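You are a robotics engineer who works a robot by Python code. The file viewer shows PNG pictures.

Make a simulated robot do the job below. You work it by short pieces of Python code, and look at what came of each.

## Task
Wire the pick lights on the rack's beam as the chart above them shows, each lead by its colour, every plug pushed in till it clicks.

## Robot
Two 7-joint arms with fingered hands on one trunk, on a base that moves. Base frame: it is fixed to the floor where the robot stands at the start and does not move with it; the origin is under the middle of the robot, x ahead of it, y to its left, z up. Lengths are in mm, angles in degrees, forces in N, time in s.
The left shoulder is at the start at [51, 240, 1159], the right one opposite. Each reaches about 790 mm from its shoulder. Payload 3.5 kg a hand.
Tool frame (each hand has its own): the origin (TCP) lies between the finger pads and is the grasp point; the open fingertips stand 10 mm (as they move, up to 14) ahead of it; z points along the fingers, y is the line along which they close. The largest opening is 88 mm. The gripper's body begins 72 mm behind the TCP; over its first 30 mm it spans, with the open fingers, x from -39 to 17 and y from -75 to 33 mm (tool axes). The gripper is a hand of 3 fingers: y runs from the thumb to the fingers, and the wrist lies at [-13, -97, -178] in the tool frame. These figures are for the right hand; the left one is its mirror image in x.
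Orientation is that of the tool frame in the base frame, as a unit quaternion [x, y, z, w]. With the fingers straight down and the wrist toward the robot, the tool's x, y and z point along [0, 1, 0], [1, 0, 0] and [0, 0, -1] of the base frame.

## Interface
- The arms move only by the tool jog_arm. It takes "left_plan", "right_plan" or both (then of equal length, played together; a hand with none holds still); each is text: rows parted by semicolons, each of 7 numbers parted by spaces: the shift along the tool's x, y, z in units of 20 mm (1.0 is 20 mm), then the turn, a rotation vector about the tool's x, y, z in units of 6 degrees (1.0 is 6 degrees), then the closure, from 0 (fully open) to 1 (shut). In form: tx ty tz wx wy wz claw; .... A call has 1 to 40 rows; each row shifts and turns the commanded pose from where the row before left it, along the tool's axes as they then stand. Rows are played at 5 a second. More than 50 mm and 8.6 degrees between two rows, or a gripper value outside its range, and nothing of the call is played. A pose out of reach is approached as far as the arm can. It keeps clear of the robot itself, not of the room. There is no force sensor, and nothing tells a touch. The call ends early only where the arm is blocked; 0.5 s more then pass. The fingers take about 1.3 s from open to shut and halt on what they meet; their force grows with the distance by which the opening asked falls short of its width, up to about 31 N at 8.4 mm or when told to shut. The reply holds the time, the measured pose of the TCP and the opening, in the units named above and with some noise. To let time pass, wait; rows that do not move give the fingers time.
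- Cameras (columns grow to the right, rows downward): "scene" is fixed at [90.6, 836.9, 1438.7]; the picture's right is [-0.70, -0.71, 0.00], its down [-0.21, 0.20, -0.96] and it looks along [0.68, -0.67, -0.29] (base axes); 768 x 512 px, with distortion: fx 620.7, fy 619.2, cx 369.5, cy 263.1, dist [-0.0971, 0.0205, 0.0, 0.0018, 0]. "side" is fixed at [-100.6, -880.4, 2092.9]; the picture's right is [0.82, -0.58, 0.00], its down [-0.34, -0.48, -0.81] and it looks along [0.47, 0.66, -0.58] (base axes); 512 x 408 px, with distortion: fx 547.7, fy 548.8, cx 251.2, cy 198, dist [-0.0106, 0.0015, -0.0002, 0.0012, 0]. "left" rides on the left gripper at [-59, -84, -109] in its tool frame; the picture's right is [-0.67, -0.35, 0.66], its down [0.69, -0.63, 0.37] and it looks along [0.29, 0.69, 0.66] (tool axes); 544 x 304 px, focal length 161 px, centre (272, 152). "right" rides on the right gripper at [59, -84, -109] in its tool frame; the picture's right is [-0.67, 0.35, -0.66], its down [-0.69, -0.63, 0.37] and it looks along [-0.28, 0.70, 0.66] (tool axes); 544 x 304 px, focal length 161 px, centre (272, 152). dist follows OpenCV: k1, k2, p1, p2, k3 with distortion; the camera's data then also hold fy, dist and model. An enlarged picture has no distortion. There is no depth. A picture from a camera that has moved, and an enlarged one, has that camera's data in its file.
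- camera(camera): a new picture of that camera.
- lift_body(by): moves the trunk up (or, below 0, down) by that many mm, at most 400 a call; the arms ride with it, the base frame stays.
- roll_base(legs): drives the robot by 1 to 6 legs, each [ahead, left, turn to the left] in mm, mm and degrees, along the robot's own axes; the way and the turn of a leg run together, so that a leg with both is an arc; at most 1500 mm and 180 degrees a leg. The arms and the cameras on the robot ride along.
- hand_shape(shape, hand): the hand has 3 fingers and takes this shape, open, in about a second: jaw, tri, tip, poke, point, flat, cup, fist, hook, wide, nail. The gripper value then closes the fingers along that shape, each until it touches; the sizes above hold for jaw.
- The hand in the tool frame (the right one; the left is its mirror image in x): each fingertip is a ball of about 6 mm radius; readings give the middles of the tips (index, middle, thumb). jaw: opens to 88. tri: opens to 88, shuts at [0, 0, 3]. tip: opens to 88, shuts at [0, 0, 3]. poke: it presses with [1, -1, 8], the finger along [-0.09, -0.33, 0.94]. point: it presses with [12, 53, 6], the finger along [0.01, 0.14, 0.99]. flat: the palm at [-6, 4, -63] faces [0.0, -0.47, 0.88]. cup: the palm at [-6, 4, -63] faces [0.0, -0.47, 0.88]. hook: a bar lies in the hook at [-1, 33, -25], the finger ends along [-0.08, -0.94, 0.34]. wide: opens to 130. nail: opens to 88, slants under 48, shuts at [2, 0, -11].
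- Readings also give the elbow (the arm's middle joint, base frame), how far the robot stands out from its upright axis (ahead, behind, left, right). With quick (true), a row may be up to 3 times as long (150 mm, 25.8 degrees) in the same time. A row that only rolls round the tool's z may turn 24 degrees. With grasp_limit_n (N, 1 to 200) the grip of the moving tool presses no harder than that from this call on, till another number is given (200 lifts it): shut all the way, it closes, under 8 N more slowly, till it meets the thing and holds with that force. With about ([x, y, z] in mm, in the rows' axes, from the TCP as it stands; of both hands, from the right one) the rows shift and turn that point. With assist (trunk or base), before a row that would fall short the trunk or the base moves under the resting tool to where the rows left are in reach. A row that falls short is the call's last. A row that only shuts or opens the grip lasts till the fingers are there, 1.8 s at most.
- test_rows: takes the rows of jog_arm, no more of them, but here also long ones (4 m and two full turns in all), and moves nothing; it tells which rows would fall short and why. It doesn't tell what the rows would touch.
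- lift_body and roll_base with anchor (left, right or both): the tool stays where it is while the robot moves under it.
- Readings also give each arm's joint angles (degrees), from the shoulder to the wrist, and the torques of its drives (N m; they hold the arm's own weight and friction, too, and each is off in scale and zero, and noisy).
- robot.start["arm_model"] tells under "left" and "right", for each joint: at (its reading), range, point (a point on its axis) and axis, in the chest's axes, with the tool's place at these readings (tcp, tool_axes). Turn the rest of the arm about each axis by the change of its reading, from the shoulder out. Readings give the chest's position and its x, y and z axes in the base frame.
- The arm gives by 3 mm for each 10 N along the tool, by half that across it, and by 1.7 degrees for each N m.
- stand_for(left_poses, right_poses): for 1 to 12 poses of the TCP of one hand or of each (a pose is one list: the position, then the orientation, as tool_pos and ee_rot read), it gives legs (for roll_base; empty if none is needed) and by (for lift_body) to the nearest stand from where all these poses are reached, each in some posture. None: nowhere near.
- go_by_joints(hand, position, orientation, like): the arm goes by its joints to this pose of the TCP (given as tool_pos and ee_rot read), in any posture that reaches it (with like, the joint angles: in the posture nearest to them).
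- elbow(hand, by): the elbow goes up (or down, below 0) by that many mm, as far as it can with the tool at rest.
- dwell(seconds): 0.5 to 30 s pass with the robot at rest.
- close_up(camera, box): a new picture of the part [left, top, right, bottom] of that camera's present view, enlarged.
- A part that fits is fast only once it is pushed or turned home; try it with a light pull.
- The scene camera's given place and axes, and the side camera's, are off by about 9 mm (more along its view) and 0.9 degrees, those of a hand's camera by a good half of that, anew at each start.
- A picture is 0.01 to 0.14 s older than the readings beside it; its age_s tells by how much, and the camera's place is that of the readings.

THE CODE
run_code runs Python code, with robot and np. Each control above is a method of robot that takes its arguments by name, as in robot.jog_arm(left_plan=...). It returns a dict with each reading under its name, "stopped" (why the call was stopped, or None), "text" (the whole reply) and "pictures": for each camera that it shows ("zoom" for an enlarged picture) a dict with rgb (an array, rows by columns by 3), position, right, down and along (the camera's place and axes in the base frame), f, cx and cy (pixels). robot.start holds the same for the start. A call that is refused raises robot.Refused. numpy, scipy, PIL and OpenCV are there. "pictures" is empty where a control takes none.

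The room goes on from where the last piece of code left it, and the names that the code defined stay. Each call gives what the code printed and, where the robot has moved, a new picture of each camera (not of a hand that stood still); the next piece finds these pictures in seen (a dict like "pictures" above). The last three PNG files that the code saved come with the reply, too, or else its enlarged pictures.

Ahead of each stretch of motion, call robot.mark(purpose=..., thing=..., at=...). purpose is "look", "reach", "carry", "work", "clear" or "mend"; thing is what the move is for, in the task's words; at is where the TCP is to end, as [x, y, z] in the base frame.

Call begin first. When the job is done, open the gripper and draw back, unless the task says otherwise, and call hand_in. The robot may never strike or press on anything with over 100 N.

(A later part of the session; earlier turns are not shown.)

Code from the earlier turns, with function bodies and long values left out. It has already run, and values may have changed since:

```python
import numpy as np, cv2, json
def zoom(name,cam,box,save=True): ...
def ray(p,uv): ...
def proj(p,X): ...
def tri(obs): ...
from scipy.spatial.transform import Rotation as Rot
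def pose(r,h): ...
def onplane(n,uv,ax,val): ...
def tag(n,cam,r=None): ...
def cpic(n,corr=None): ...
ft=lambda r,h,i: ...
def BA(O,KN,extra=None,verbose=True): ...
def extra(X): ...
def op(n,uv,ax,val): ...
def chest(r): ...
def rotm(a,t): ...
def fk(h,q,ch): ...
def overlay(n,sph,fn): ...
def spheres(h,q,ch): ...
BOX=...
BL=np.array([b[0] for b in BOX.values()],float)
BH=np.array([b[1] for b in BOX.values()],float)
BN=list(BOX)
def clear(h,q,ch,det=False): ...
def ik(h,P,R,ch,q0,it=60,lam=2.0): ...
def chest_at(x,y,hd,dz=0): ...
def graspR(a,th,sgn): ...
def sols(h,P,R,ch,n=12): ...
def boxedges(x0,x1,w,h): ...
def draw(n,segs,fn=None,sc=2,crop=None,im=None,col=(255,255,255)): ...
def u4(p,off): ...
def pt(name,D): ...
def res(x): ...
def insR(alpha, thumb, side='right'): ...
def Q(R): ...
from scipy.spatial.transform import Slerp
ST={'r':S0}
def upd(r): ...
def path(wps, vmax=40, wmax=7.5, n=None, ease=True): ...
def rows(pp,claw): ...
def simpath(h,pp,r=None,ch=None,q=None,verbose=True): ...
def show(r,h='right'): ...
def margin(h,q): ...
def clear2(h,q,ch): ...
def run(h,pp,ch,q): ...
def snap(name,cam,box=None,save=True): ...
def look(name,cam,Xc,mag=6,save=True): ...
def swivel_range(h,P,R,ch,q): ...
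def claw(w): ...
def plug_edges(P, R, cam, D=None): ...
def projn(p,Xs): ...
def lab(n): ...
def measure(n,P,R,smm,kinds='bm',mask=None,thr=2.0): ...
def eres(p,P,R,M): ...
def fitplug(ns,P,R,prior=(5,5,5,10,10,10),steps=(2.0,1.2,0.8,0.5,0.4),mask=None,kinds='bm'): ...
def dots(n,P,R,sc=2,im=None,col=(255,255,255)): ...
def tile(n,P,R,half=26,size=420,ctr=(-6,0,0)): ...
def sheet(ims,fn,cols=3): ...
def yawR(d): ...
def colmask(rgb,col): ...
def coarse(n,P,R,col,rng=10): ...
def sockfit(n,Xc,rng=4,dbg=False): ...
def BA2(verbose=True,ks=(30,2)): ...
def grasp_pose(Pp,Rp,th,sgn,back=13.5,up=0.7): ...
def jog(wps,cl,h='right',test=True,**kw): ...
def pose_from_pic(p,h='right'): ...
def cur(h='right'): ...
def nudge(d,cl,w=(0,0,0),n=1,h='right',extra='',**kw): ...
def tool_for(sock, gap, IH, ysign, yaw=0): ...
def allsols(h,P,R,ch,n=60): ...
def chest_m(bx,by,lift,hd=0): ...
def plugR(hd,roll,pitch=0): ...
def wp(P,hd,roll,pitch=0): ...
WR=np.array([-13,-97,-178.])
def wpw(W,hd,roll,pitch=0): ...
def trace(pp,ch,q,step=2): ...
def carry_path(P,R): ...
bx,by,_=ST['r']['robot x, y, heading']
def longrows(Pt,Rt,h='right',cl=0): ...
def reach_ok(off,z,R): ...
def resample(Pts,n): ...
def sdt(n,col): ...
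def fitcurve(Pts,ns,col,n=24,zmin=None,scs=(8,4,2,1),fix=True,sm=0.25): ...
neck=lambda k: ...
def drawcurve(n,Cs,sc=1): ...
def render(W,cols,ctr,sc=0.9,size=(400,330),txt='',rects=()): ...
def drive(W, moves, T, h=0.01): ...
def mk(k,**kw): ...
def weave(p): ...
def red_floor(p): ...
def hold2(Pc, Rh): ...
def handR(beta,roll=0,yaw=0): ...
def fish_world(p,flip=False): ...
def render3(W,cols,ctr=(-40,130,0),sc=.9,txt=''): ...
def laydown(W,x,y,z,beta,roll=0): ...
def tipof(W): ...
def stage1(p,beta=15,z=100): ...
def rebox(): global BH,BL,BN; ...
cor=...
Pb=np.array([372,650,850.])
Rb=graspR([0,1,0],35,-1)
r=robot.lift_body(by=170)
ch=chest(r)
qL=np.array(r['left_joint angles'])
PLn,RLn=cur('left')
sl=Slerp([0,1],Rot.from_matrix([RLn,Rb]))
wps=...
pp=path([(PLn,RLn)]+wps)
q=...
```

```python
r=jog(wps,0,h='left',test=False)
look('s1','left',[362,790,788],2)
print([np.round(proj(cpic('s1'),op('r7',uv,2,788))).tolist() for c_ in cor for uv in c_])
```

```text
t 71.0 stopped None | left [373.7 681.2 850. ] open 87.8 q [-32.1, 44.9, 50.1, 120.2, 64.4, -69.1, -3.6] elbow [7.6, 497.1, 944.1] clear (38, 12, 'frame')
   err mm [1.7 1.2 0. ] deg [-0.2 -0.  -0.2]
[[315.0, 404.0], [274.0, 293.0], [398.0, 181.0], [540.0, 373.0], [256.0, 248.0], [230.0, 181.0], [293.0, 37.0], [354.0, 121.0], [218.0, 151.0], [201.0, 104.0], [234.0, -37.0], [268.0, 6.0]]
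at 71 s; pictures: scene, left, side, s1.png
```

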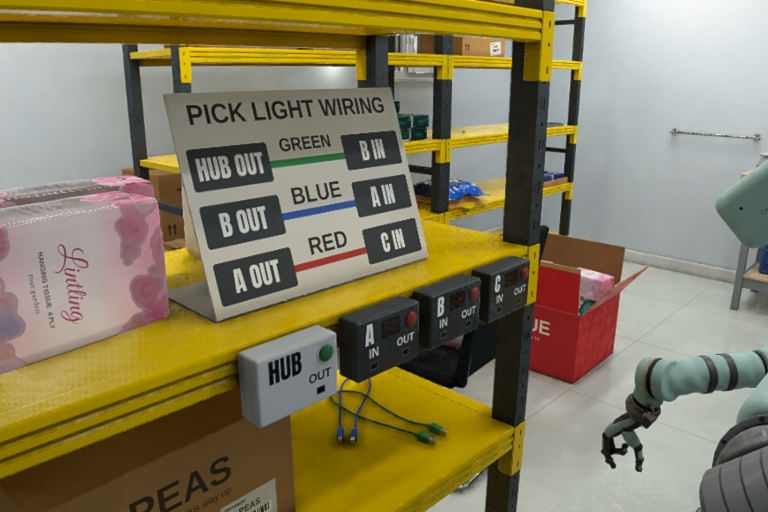

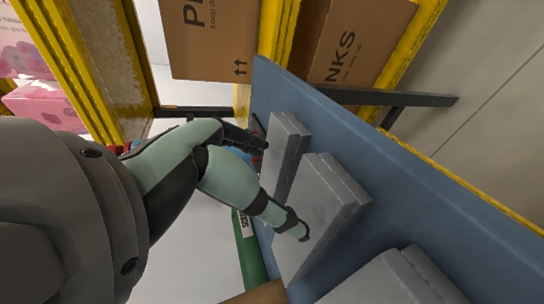

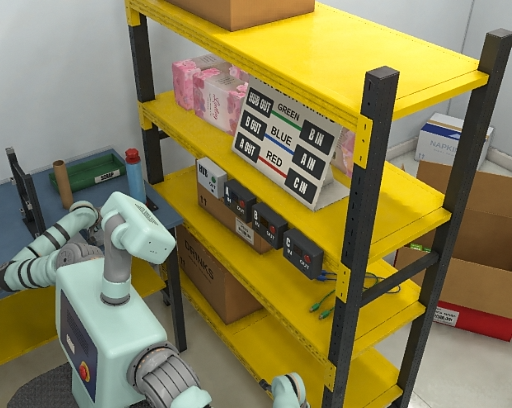

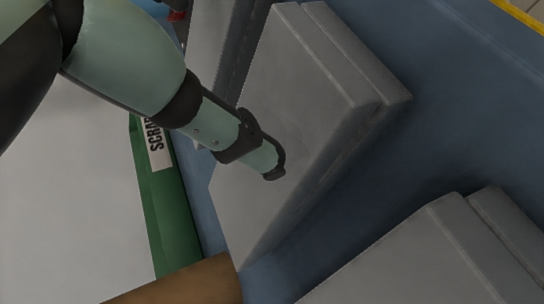

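```python
BAR={}
for nm,a,b in [('near-left',(263,237),(353,106)),('near-right',(338,208),(273,3)),('far-left',(158,105),(238,272)),('far-right',(229,80),(208,188)),('L stack near-right',(224,252),(424,205))]:
    BAR[nm],e=tri([(cpic('r7'),a),(cpic('s1'),b)]);print(nm,BAR[nm],e)
y0=BAR['near-left'][1]
print(op('s1',(382,101),1,y0),op('s1',(414,96),1,y0-2),op('r7',(265,250),1,y0),op('r7',(267,265),1,y0-1))
```

```text
near-left [320.8 652.6 825.9] [0.2, 0.2]
near-right [377.  653.9 824.7] [0.5, 0.5]
far-left [315.7 840.8 825.3] [1.2, 1.2]
far-right [370.4 838.5 826.8] [0.9, 0.9]
L stack near-right [290.4 647.  831.7] [0.8, 0.8]
[319.8 652.6 813.8] [317.5 650.6 801.8] [320.2 652.6 814.1] [319.1 651.6 801.6]
at 71 s; pictures: none, as the robot has not moved
```

```python
BOX['bench']=([-600,605,0],[650,1400,802]);BOX['film']=([500,690,800],[620,820,1100]);BOX['frame']=([-200,620,800],[205,950,1140]);rebox()
Cr=np.array([op('r7',uv,2,825.5) for uv in cor[2]]);print(Cr,op('r3',(160,335),2,801),op('r3',(420,215),2,801))
cb=(Cr[2]+Cr[3])/2+[0,24,-5];Rb2=graspR([0,1,0],15,-1);Pb=cb-Rb2@[0,0,3.];print(Pb)
robot.mark(purpose='mend',thing='a bar to pick up the fallen red lead',at=Pb.tolist())
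r=jog([(Pb+[0,0,26],Rb2),(Pb,Rb2)],claw(74),h='left');print(r['left_fingertips'])
look('s2','left',Pb+[0,20,0],2.2)
```

```text
[[401.8 841.7 825.5]
 [456.3 840.7 825.5]
 [462.  655.3 825.5]
 [407.5 653.5 825.5]] [190.7 745.9 801. ] [551.6 785.3 801. ]
[434.8 677.6 823.4]
left 5 rows; end q [-22.0, 56.0, 43.0, 102.0, 84.0, -72.0, -1.0] elbow [ 73.3 539.2 958.7] worst (-15, 9, 'frame', 4)
t 72.5 stopped None | left [435.7 675.9 822.8] open 73.2 q [-21.6, 56.0, 42.7, 102.5, 83.7, -72.1, -1.1] elbow [72.8, 532.9, 955.8] clear (-13, 9, 'frame')
   err mm [ 0.9 -1.7 -0.6] deg [0.  0.2 0. ]
[[-4.7, 43.1, 2.4], [8.4, 43.0, 3.0], [0.1, -44.1, 1.8]]
at 72 s; pictures: scene, left, side, s2.png
```

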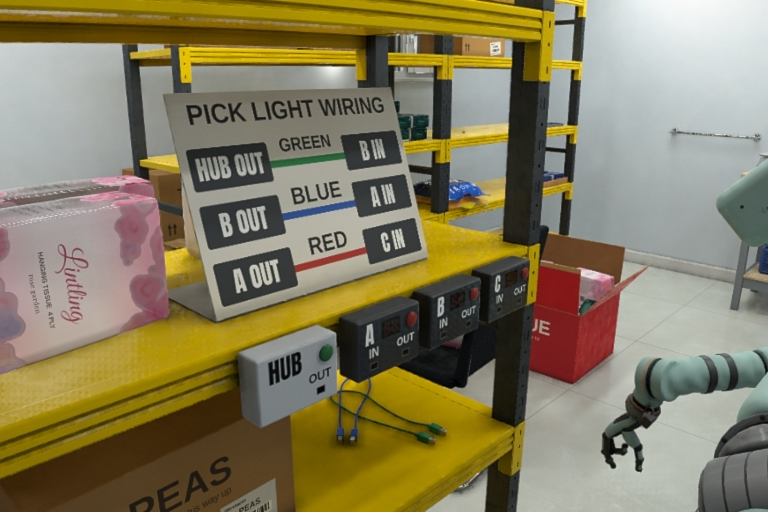

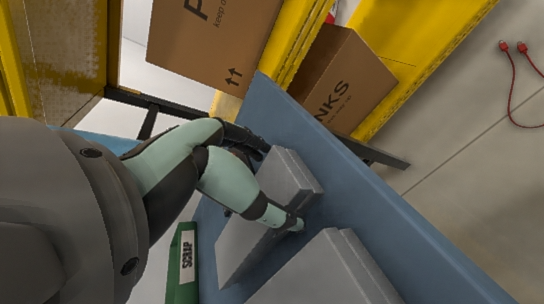

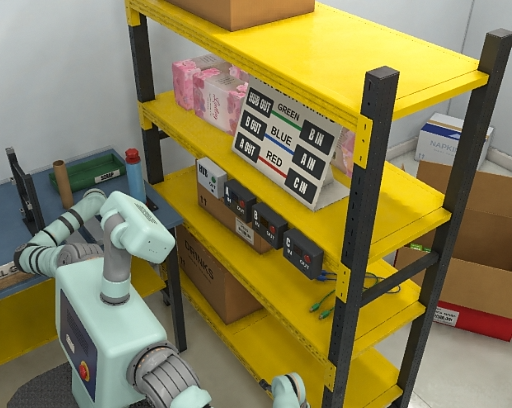

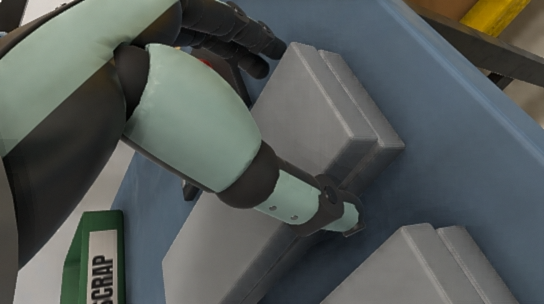

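```python
BOX['frame']=([60,725,800],[200,950,1140]);BOX['sign']=([-200,610,800],[200,680,880]);rebox()
r=robot.jog_arm(left_plan='0 0 0 0 0 0 1; 0 0 0 0 0 0 1',grasp_limit_n=10);show(r,'left');print(r['left_fingertips'],r['left_joint torques'])
snap('s3','left',[220,90,400,230])
r=nudge([0,0,6],1,h='left',n=3);print(r['left_fingertips'],r['left_joint torques'])
snap('s4','left',[220,90,400,230])
```

```text
t 74.0 stopped None | left [435.8 676.1 822.6] open 50.2 q [-21.6, 56.0, 42.6, 102.5, 83.6, -72.1, -1.0] elbow [72.8, 532.9, 955.8] clear (28, 19, 'film')
[[-4.7, 30.6, 3.3], [9.2, 31.3, 2.7], [-0.7, -33.6, 1.8]] [-0.46, 8.47, 5.07, 1.6, 0.14, 0.26, 0.11]
t 75.1 stopped None | left [433.2 677.2 828.8] open 50.6 q [-22.3, 56.4, 43.6, 102.7, 84.5, -72.5, -1.0] elbow [69.8, 536.3, 964.6] clear (29, 19, 'film')
[[-4.7, 30.6, 3.3], [9.2, 31.3, 2.7], [-0.2, -33.6, 2.7]] [-0.21, 8.59, 5.14, 1.43, -0.04, 0.33, 0.14]
at 75 s; pictures: scene, left, side, s3.png, s4.png
```

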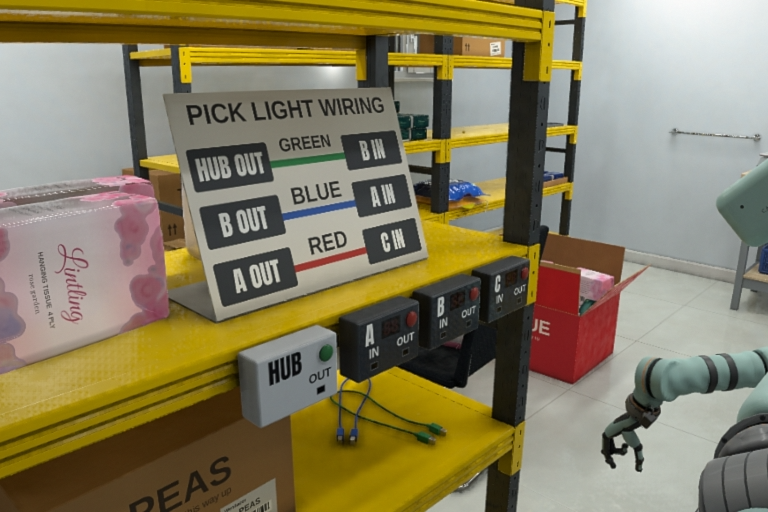

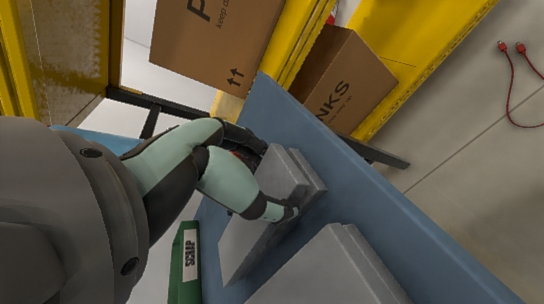

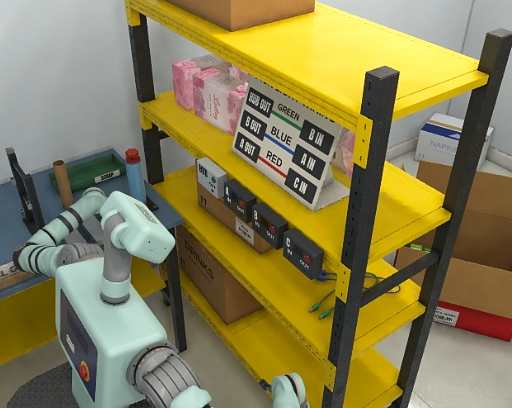

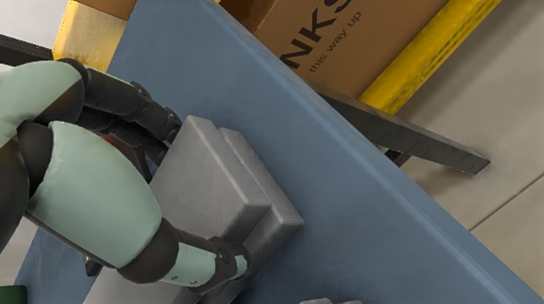

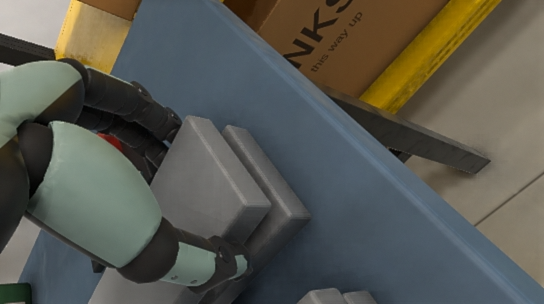

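```python
print([op('s2',uv,2,801) for uv in[(385,5),(544,183)]],[op('s4',uv,2,801) for uv in[(230,10),(500,255)]])
print('lower bar corners',op('s2',(404,146),2,801.5),op('s2',(385,147),2,813.5),op('s2',(352,141),2,825.5),op('s2',(291,43),2,825.5))
print('edge by side cam',[op('r7',uv,2,801) for uv in[(0,398),(512,195)]])
print('middle stack',[op('r7',uv,2,825.5) for uv in cor[1]],op('s2',(402,227),2,825.5))
print('bottom shelf',op('e3',(205,385),0,694),op('f1',(322,395),0,790))
```

```text
[array([452.2, 619.8, 801. ]), array([367.9, 623.8, 801. ])] [array([521.2, 614.4, 801. ]), array([360.1, 614.5, 801. ])]
lower bar corners [402.7 651.9 801.5] [401.5 651.6 813.5] [405.4 653.8 825.5] [462.6 655.2 825.5]
edge by side cam [array([122. , 627.4, 801. ]), array([494.6, 622.8, 801. ])]
middle stack [array([316.9, 841. , 825.5]), array([371.7, 839.9, 825.5]), array([376.5, 652.2, 825.5]), array([320.8, 652.9, 825.5])] [375.1 654.1 825.5]
bottom shelf [ 694.  -160.4  577.6] [790.  557.3 168.4]
at 75 s; pictures: none, as the robot has not moved
```

```python
def jog(wps,cl,h='right',test=True,minclear=5,**kw):
    pk={k:kw.pop(k) for k in ('vmax','wmax','n','ease') if k in kw}
    pp=path([cur(h)]+wps,**pk)
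    if test:
        q=np.array(ST['r'][h+'_joint angles']);ch=chest(ST['r']);w=(1e9,)
        for i,(P,R) in enumerate(pp):
            q,ok=ik(h,P,R,ch,q);c=clear(h,q,ch,True)
            if c[0]<w[0]:w=c+(i,)
        print(len(pp)-1,'rows, worst',w)
        if w[0]<minclear: raise Exception('too close')
    if isinstance(cl,tuple): cl=np.linspace(cl[0],cl[1],len(pp))[1:]
    r=robot.jog_arm(**{h+'_plan':rows(pp,cl)+kw.pop('extra','')},**kw);show(r,h)
    P,R=cur(h);print('   err mm',P-wps[-1][0],'deg',np.degrees(Rot.from_matrix(R@wps[-1][1].T).as_rotvec()))
    return r
BOX['bench']=([-600,614,0],[650,1400,802]);rebox()
robot.mark(purpose='mend',thing='bar borrowed to pick up the red lead',at=[435,607,823])
P,R=cur('left');Pa=np.array([435.5,606.5,822.8])
r=jog([(Pa+[0,6,4],R),(Pa,R)],1,h='left',vmax=20,extra='; 0 0 0 0 0 0 %.3f'%claw(74))
look('s5','left',Pa+[0,30,0],1.8)
```

```text
6 rows, worst (29, 19, 'film', 0)
t 77.4 stopped None | left [436.5 606.6 821.7] open 74.1 q [-24.2, 53.5, 39.8, 117.7, 76.2, -75.1, 13.9] elbow [58.4, 525.4, 949.8] clear (54, 5, 'sign')
   err mm [ 1.   0.1 -1.1] deg [0. 0. 0.]
at 77 s; pictures: scene, left, side, s5.png
```

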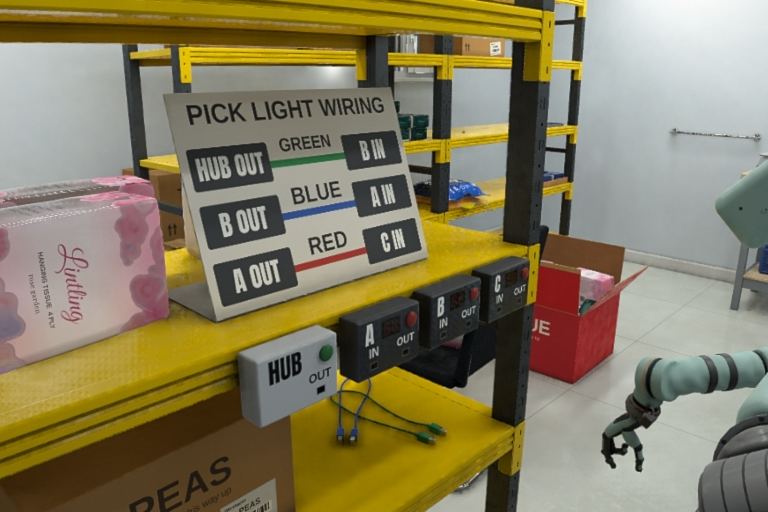

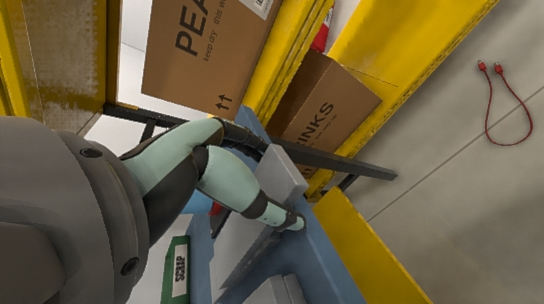

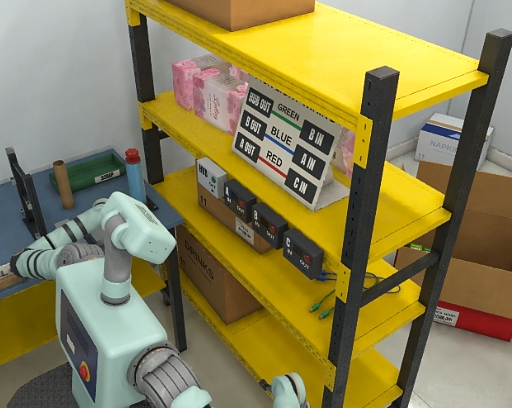

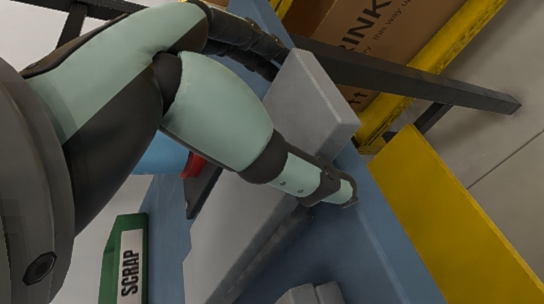

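```python
P,R=cur('left');Pb=np.array([348.3,676.5,823.0])
robot.mark(purpose='mend',thing='second bar borrowed to pick up the red lead',at=Pb.tolist())
r=jog([(P+[0,3,26],Rb2),(Pb+[0,-3,28],Rb2),(Pb,Rb2)],claw(74),h='left',vmax=25)
look('s6','left',Pb+[0,20,0],2.2)
```

```text
9 rows, worst (45, 12, 'frame', 8)
t 79.7 stopped None | left [347.4 677.3 822.2] open 74.2 q [-33.4, 45.4, 53.9, 109.5, 90.4, -73.0, -10.4] elbow [2.0, 501.6, 957.4] clear (42, 12, 'frame')
   err mm [-0.9  0.8 -0.8] deg [-0.  -0.   0.2]
at 80 s; pictures: scene, left, side, s6.png
```

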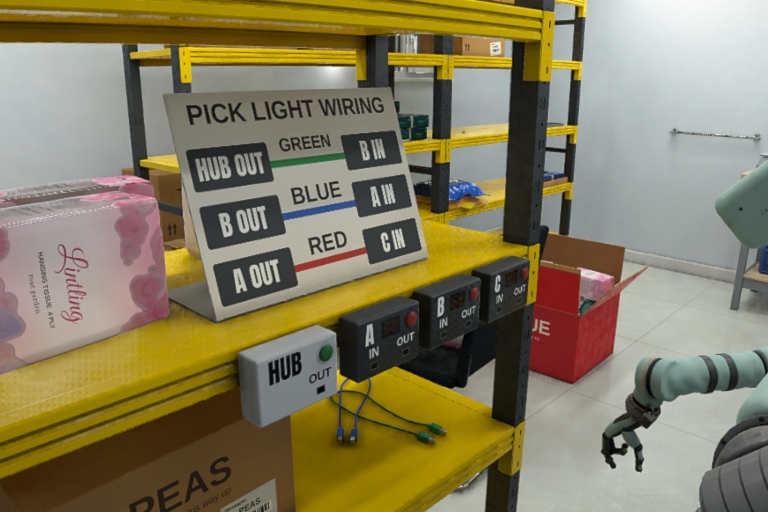

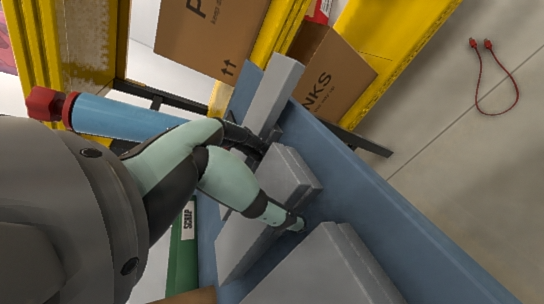

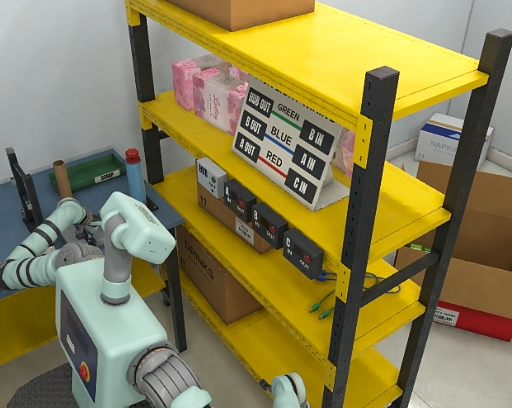

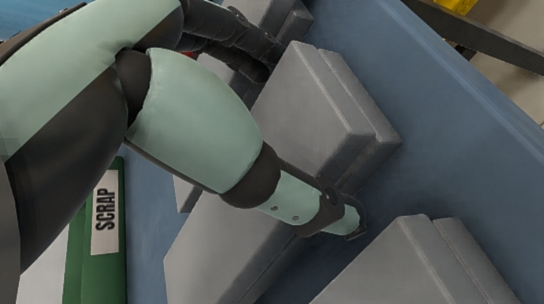

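```python
r=robot.jog_arm(left_plan='0 0 0 0 0 0 1; 0 0 0 0 0 0 1',grasp_limit_n=10);show(r,'left')
P,R=cur('left');Pa=P+[0,-71,0.3]
r=jog([(P+[0,-6,4.5],R),(Pa+[0,6,4],R),(Pa,R)],1,h='left',vmax=20,extra='; 0 0 0 0 0 0 %.3f'%claw(74))
look('s7','left',Pa+[40,30,0],1.5)
```

```text
t 81.2 stopped None | left [347.2 677.2 822.1] open 51.2 q [-33.4, 45.4, 53.8, 109.6, 90.4, -73.0, -10.3] elbow [2.0, 501.6, 957.4] clear (43, 12, 'frame')
6 rows, worst (44, 12, 'frame', 0)
t 83.5 stopped None | left [349.  605.7 824.6] open 75.5 q [-36.2, 40.3, 50.4, 125.4, 82.0, -74.5, 2.3] elbow [-15.8, 475.4, 951.8] clear (61, 19, 'bench')
   err mm [ 1.8 -0.5  2.2] deg [0. 0. 0.]
at 84 s; pictures: scene, left, side, s7.png
```

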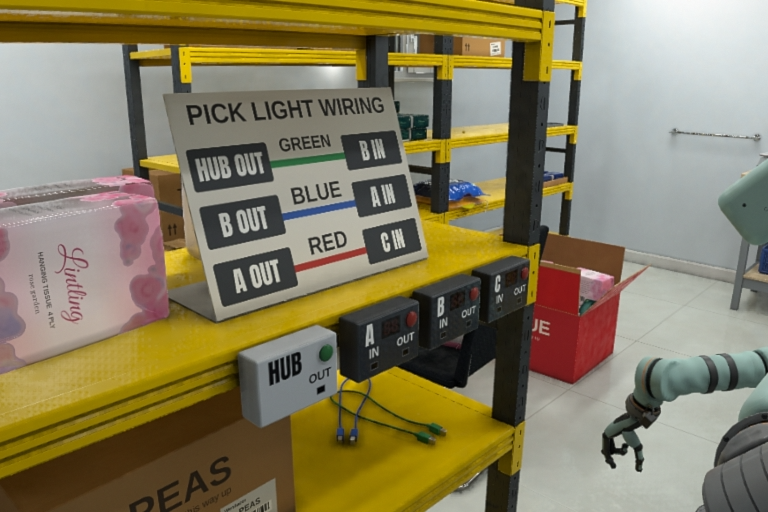

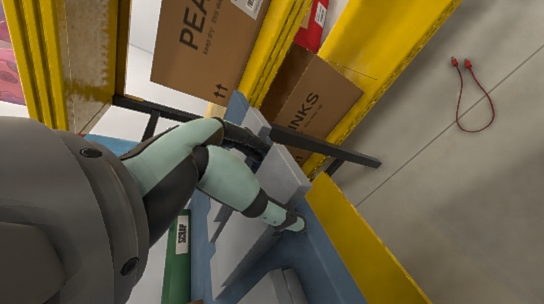

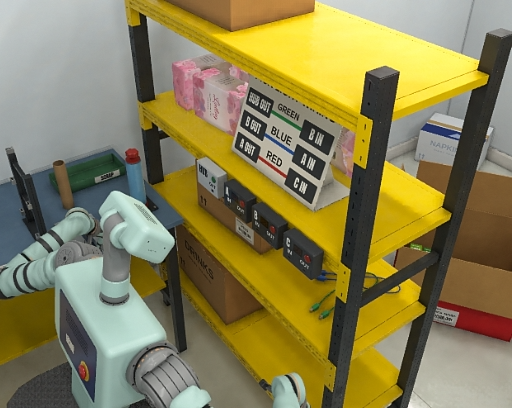

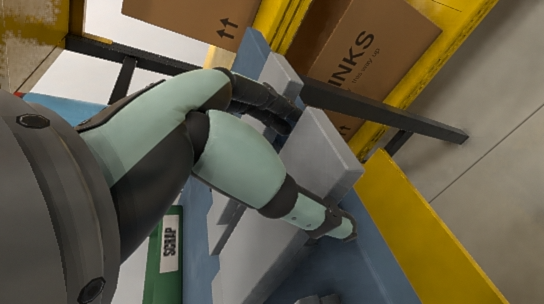

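```python
CHB=(np.array([127,-2.,884.7]),Rot.from_euler('y',30.84,degrees=True).as_matrix())
def chest_bot(x,y,hd=0): return np.array([x,y,0])+yawR(hd)@CHB[0],yawR(hd)@CHB[1]
def vpose(h,tip,phi,thumb='in',pitch=0,psi=0,Lb=167,gap=0,yaw=0):
    # tip: point between the two inner bottom edges; robot axes
    s=1 if h=='left' else -1;f=np.radians(phi);b=np.array([0,-s*np.sin(f),-np.cos(f)]);out=np.array([0,s*np.cos(f),-np.sin(f)])
    y=out if thumb=='in' else -out;z=b*np.cos(np.radians(psi))+np.array([1,0,0])*np.sin(np.radians(psi));R=np.stack([np.cross(y,z),y,z],1)
    P=np.array([0,s*gap/2,0])+out*6-b*Lb-z*3;G=yawR(yaw)@Rot.from_euler('y',-pitch,degrees=True).as_matrix()
    return np.array(tip,float)+G@P,G@R
for th,phi in(('in',27),('out',12)):
  for px in(330,360,390):
    P,R=vpose('right',[px,0,12*np.sin(np.radians(phi))+1],phi,th,gap=28);W=P+R@WR
    S=allsols('right',P,R,chest_bot(0,0),25)
    t=robot.test_rows(right_plan=longrows(P+[bx,39.5,23],R))['text']
    print(th,px,P,'wrist',W,'dist',round(np.linalg.norm(W-[168,-241,863.7])),len(S),[np.round(q).astype(int).tolist() for q in S[:2]],'| robot:','last pose is in reach' in t)
```

```text
in 330 [330.  -96.5 155.2] wrist [317.  -90.9 357.8] dist 548 8 [[26, 1, -29, 54, 5, -67, 153], [34, 10, -52, 55, 21, -69, 169]] | robot: True
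in 360 [360.  -96.5 155.2] wrist [347.  -90.9 357.8] dist 557 9 [[33, 3, -33, 50, 11, -67, 155], [41, 12, -58, 50, 28, -67, 170]] | robot: True
in 390 [390.  -96.5 155.2] wrist [377.  -90.9 357.8] dist 568 7 [[37, 0, -25, 44, 7, -65, 149], [48, 12, -65, 44, 37, -63, 170]] | robot: True
out 330 [330.  -55.2 168.5] wrist [ 343.  -187.1  322.5] dist 571 13 [[31, 5, -15, 41, 92, -55, -112], [32, -7, 20, 41, 67, -69, -115]] | robot: True
out 360 [360.  -55.2 168.5] wrist [ 373.  -187.1  322.5] dist 581 12 [[37, 2, -4, 32, 87, -59, -114], [38, 7, -21, 33, 101, -53, -115]] | robot: True
out 390 [390.  -55.2 168.5] wrist [ 403.  -187.1  322.5] dist 592 13 [[49, 3, -5, 13, 97, -57, -125], [50, 0, 21, 13, 73, -60, -125]] | robot: False
at 84 s; pictures: scene, side
```

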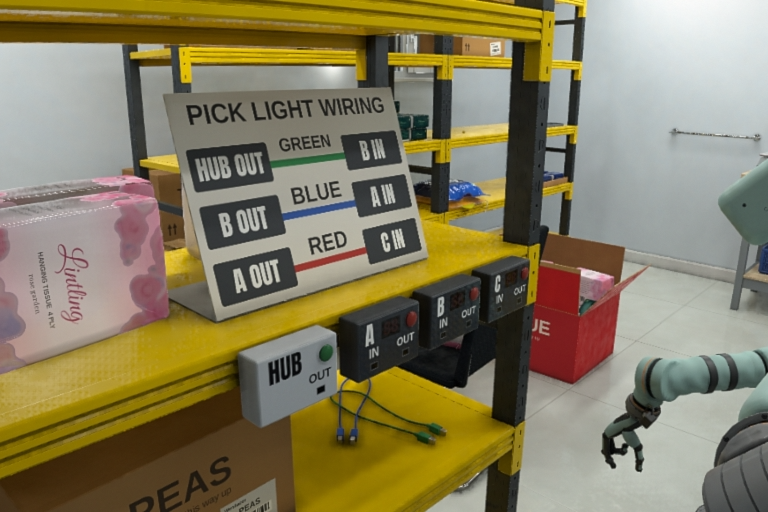

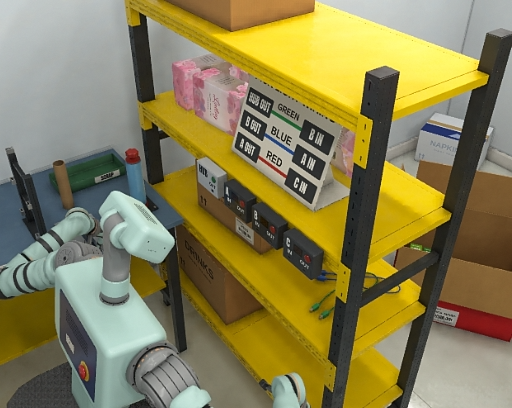

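```python
def trace(pp,ch,q,step=2,h='right'):
    for i,(P_,R_) in enumerate(pp):
        q,ok=ik(h,P_,R_,ch,q)
        if i%step==0 or i==len(pp)-1 or not ok:print(i,P_,np.round(q),'el',fk(h,q,ch)[2][3],clear(h,q,ch,True),ok)
    return q
print('B near corners',op('s7',(364,172),2,813.5),op('s7',(346,168),2,825.5),op('s7',(311,109),2,825.5),' A',op('s7',(276,52),2,825.5),op('s7',(289,81),2,825.5))
Rflat=np.stack([[-1,0,0],[0,0,1],[0,1,0]],1).astype(float)
ch=chest(ST['r']);qL=np.array(ST['r']['left_joint angles']);P,R=cur('left');sl=Slerp([0,1],Rot.from_matrix([R,Rflat]))
wps=[(P+[0,-25,15],R),(np.array([365,535,835.]),sl(.5).as_matrix()),(np.array([352,560,819.5]),Rflat)]
pp=path([(P,R)]+wps);q=trace(pp,ch,qL,3,'left');print(robot.test_rows(left_plan=rows(pp,.6))['text'])
for q_ in allsols('left',np.array([352,600,819.5]),Rflat,ch,30):print(np.round(q_),fk('left',q_,ch)[2][3])
```

```text
B near corners [319.7 579.6 813.5] [321.6 579.8 825.5] [371.  579.4 825.5]  A [457.  579.7 825.5] [412.6 583.4 825.5]
0 [349.  605.7 824.6] [-36.  41.  50. 125.  82. -75.   3.] el [-15.3 480.  948.7] (60, 19, 'bench') True
3 [350.3 565.7 839.4] [-35.  31.  48. 139.  66. -75.  13.] el [-30.2 441.2 920.7] (93, 19, 'bench') True
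4 [352.5 556.5 839. ] [-34.  24.  45. 142.  54. -71.  13.] el [-31.8 408.  895.8] (92, 19, 'bench') False
5 [355.4 549.1 838.5] [-33.  17.  40. 142.  40. -66.  14.] el [-33.8 375.5 879.6] (78, 19, 'bench') False
6 [358.5 543.3 837.9] [-33.  11.  35. 142.  25. -59.  15.] el [-33.3 342.1 866.8] (74, 19, 'bench') False
7 [361.4 539.  837.1] [-32.   4.  31. 142.  10. -51.  16.] el [-27.2 306.1 854.6] (82, 19, 'bench') False
8 [363.7 536.3 836.2] [-30.  -4.  28. 142.  -4. -42.  16.] el [-13.9 266.3 843.3] (97, 19, 'bench') False
9 [364.9 535.1 835.3] [-26. -13.  28. 142. -18. -31.  16.] el [  8.  222.1 835. ] (115, 19, 'bench') False
10 [364.9 535.1 834.4] [-22. -21.  31. 140. -36. -19.  22.] el [ 34.9 182.1 832.1] (121, 19, 'bench') False
11 [364.5 535.7 833. ] [-13. -21.  40. 137. -70.  -3.  42.] el [ 71.9 188.2 814.3] (115, 20, 'bench') False
12 [363.6 537.1 831.4] [ -6. -21.  47. 133.  -4.  12. -35.] el [100.5 191.  805. ] (120, 20, 'bench') False
13 [362.3 539.3 829.5] [-19. -21.  27. 126.  45.  37. -89.] el [ 51.9 181.8 824.4] (117, 20, 'bench') False
15 [358.3 546.8 825. ] [-13. -17.  27. 114.  30.  60. -85.] el [ 73.  201.7 809.8] (109, 20, 'bench') True
18 [352.  560.  819.5] [ -4. -14.  32. 102.  19.  81. -83.] el [111.8 222.2 794.6] (93, 20, 'bench') True
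left hand would fall short: row 6, 7, 8 (row 6: joint 1, 4 at its end (1 is at the shoulder); short by 8.0 mm and 7.0 degrees; another posture of the arm reaches the last pose; with assist the robot looks for a place from which the rows are in reach)
left fingertips at the last pose, as now bent (base frame): [[356.0, 562.0, 862.0], [342.0, 562.0, 862.0], [351.0, 562.0, 775.0]]
[  -4.   -6.   32.   99. -108.  -81.  142.] [109.3 263.8 790. ]
[   5.  -16.   48.   99. -127.  -70.  149.] [150.3 216.7 790.5]
[ -12.   15.   10.   98.  -75. -108.  141.] [ 72.8 362.  811.5]
[ -13.   26.   -0.   98.  -56. -125.  147.] [ 73.5 411.  831. ]
[ -11.   41.  -15.   98.  -20. -157.  170.] [ 94.1 470.7 864.3]
[  60.  -17.  130.   99.  161.  -74. -150.] [363.7 175.1 867.3]
[ -2.  -9.  37.  99.  22.  77. -80.] [121.2 247.5 789.1]
[ -9.   3.  22.  98.  32.  92. -95.] [ 87.4 305.2 796. ]
[ -12.   16.    9.   98.   36.  109. -109.] [ 72.4 365.4 812.6]
[ -13.   27.   -1.   98.   36.  126. -121.] [ 74.  414.7 832.8]
[ -12.   36.  -10.   98.   32.  144. -134.] [ 84.9 452.4 852.7]
[ -10.   42.  -16.   98.   22.  162. -150.] [ 97.4 476.1 868. ]
[ 64. -14. 135.  99. -66.  78.  -9.] [378.4 182.6 876.3]
at 84 s; pictures: scene, side
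```

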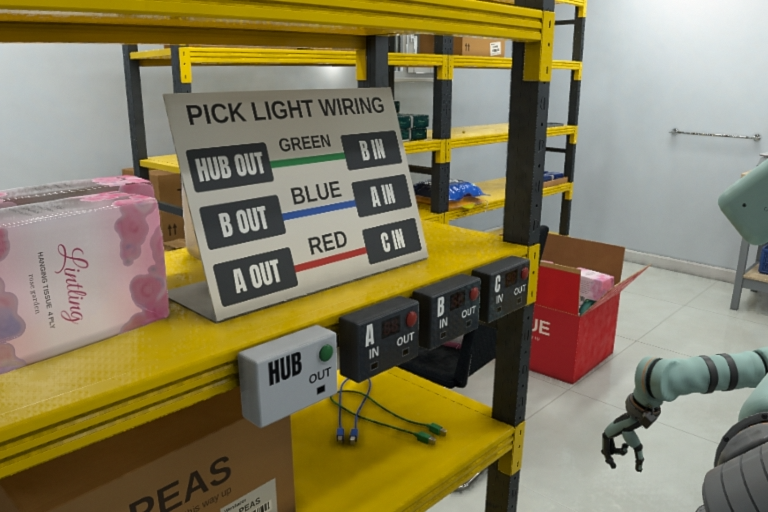

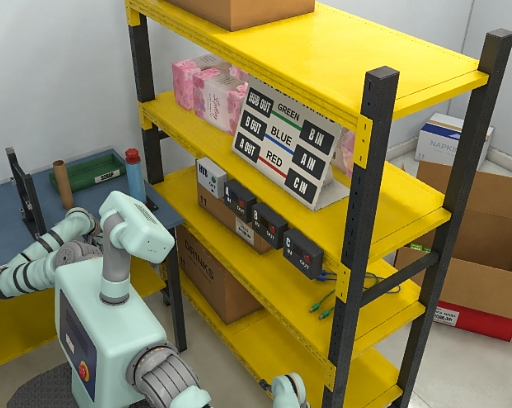

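```python
import inspect
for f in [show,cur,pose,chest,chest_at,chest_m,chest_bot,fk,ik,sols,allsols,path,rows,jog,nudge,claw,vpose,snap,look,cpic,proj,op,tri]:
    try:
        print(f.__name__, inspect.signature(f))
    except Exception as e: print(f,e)
r=ST['r']
print(r['text'][:3000])
snap('s_now','scene',None) if False else None
p1=robot.camera(camera='scene'); p2=robot.camera(camera='side')
from PIL import Image
Image.fromarray(p1['pictures']['scene']['rgb']).save('a.png')
Image.fromarray(p2['pictures']['side']['rgb']).resize((1024,816)).save('b.png')
```

```text
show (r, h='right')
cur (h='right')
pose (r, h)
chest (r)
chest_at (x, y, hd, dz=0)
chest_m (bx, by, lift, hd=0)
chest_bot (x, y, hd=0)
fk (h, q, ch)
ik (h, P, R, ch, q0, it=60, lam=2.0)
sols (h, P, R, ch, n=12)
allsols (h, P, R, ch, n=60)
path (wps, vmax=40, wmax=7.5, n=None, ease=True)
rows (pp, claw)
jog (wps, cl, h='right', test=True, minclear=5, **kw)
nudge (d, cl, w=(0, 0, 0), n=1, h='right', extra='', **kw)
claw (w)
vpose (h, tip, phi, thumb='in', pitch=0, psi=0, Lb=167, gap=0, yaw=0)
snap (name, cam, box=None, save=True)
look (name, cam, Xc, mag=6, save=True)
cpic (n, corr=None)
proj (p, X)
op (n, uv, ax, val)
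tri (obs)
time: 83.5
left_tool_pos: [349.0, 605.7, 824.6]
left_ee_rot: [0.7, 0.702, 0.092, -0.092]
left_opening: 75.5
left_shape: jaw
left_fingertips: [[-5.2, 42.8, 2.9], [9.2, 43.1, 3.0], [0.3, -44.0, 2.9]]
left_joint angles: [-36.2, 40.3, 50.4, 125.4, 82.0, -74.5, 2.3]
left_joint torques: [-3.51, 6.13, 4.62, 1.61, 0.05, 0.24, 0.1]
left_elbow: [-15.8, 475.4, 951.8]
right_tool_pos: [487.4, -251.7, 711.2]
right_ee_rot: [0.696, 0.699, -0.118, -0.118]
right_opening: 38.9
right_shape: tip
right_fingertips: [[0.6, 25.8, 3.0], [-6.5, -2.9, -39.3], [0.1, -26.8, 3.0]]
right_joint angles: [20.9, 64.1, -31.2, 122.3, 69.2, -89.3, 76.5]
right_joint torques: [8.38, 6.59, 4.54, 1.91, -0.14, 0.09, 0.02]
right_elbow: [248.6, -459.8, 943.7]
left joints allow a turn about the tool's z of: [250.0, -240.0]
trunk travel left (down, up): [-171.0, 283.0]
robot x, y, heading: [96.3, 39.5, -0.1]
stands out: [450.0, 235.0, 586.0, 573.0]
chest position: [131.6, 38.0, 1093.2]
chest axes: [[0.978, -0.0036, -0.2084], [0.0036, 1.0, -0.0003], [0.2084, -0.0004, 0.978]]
at 84 s; pictures: a.png, b.png
```

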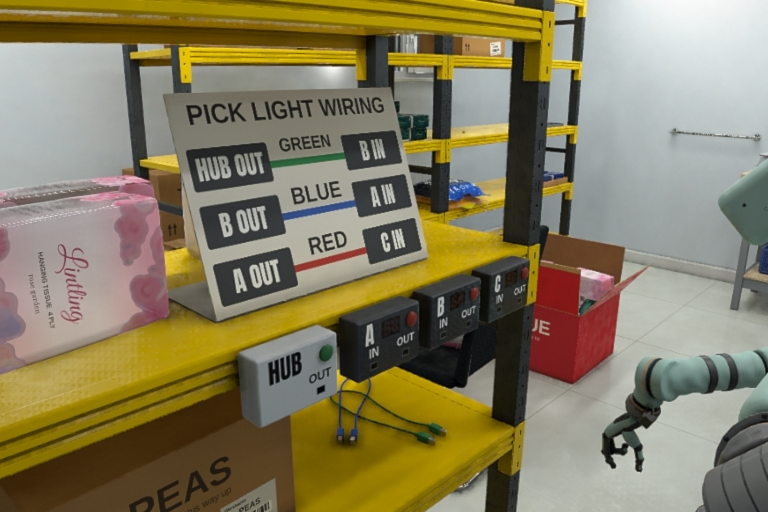

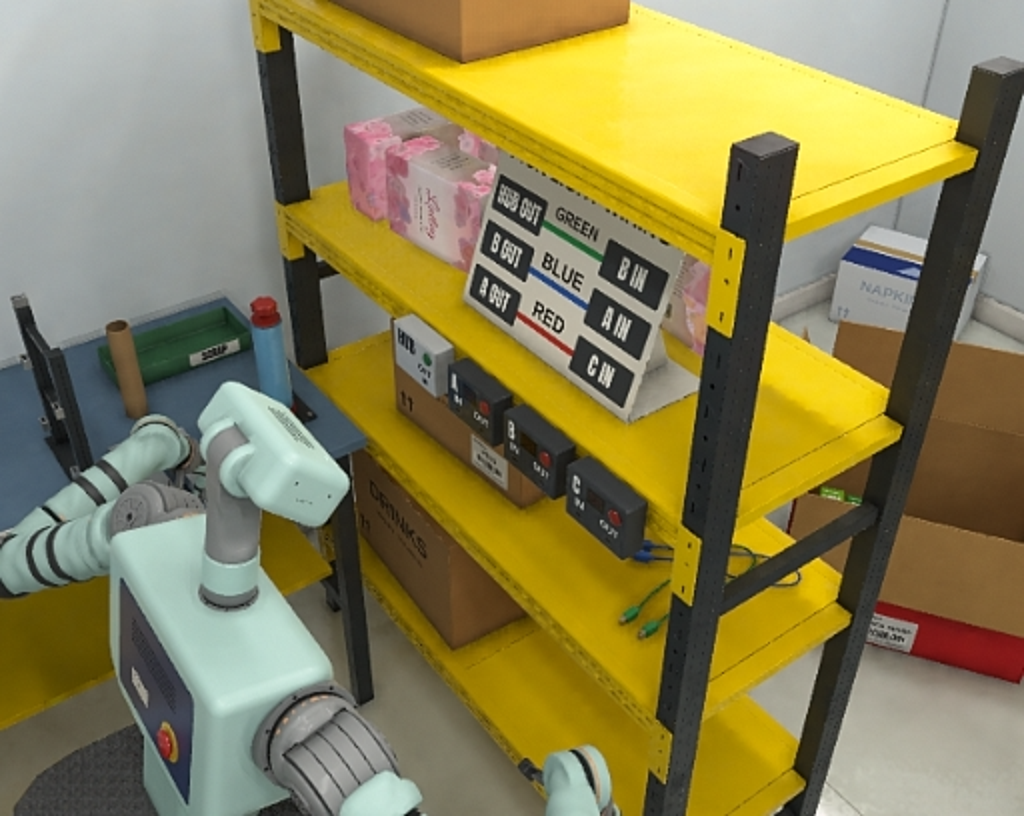

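```python
print(BOX)
p1=robot.camera(camera='left'); p2=robot.camera(camera='right')
Image.fromarray(p1['pictures']['left']['rgb']).resize((1088,608),Image.LANCZOS).save('a.png')
Image.fromarray(p2['pictures']['right']['rgb']).resize((1088,608),Image.LANCZOS).save('b.png')
```

```text
{'shelf': ([694, -200, 699], [1150, 900, 753]), 'upper': ([694, -200, 1088], [1150, 900, 1139]), 'lights': ([645, -103, 1048], [694, 476, 1139]), 'post': ([688, -205, 0], [756, -163, 2000]), 'post2': ([1090, -205, 0], [1150, -163, 2000]), 'brace': ([750, -205, 950], [1100, -170, 995]), 'carton': ([775, 326, 749], [1146, 720, 972]), 'bench': ([-600, 614, 0], [650, 1400, 802]), 'top': ([694, -200, 1430], [1150, 900, 1530]), 'chart': ([730, 0, 1139], [900, 480, 1400]), 'film': ([500, 690, 800], [620, 820, 1100]), 'frame': ([60, 725, 800], [200, 950, 1140]), 'sign': ([-200, 610, 800], [200, 680, 880])}
at 84 s; pictures: a.png, b.png
```

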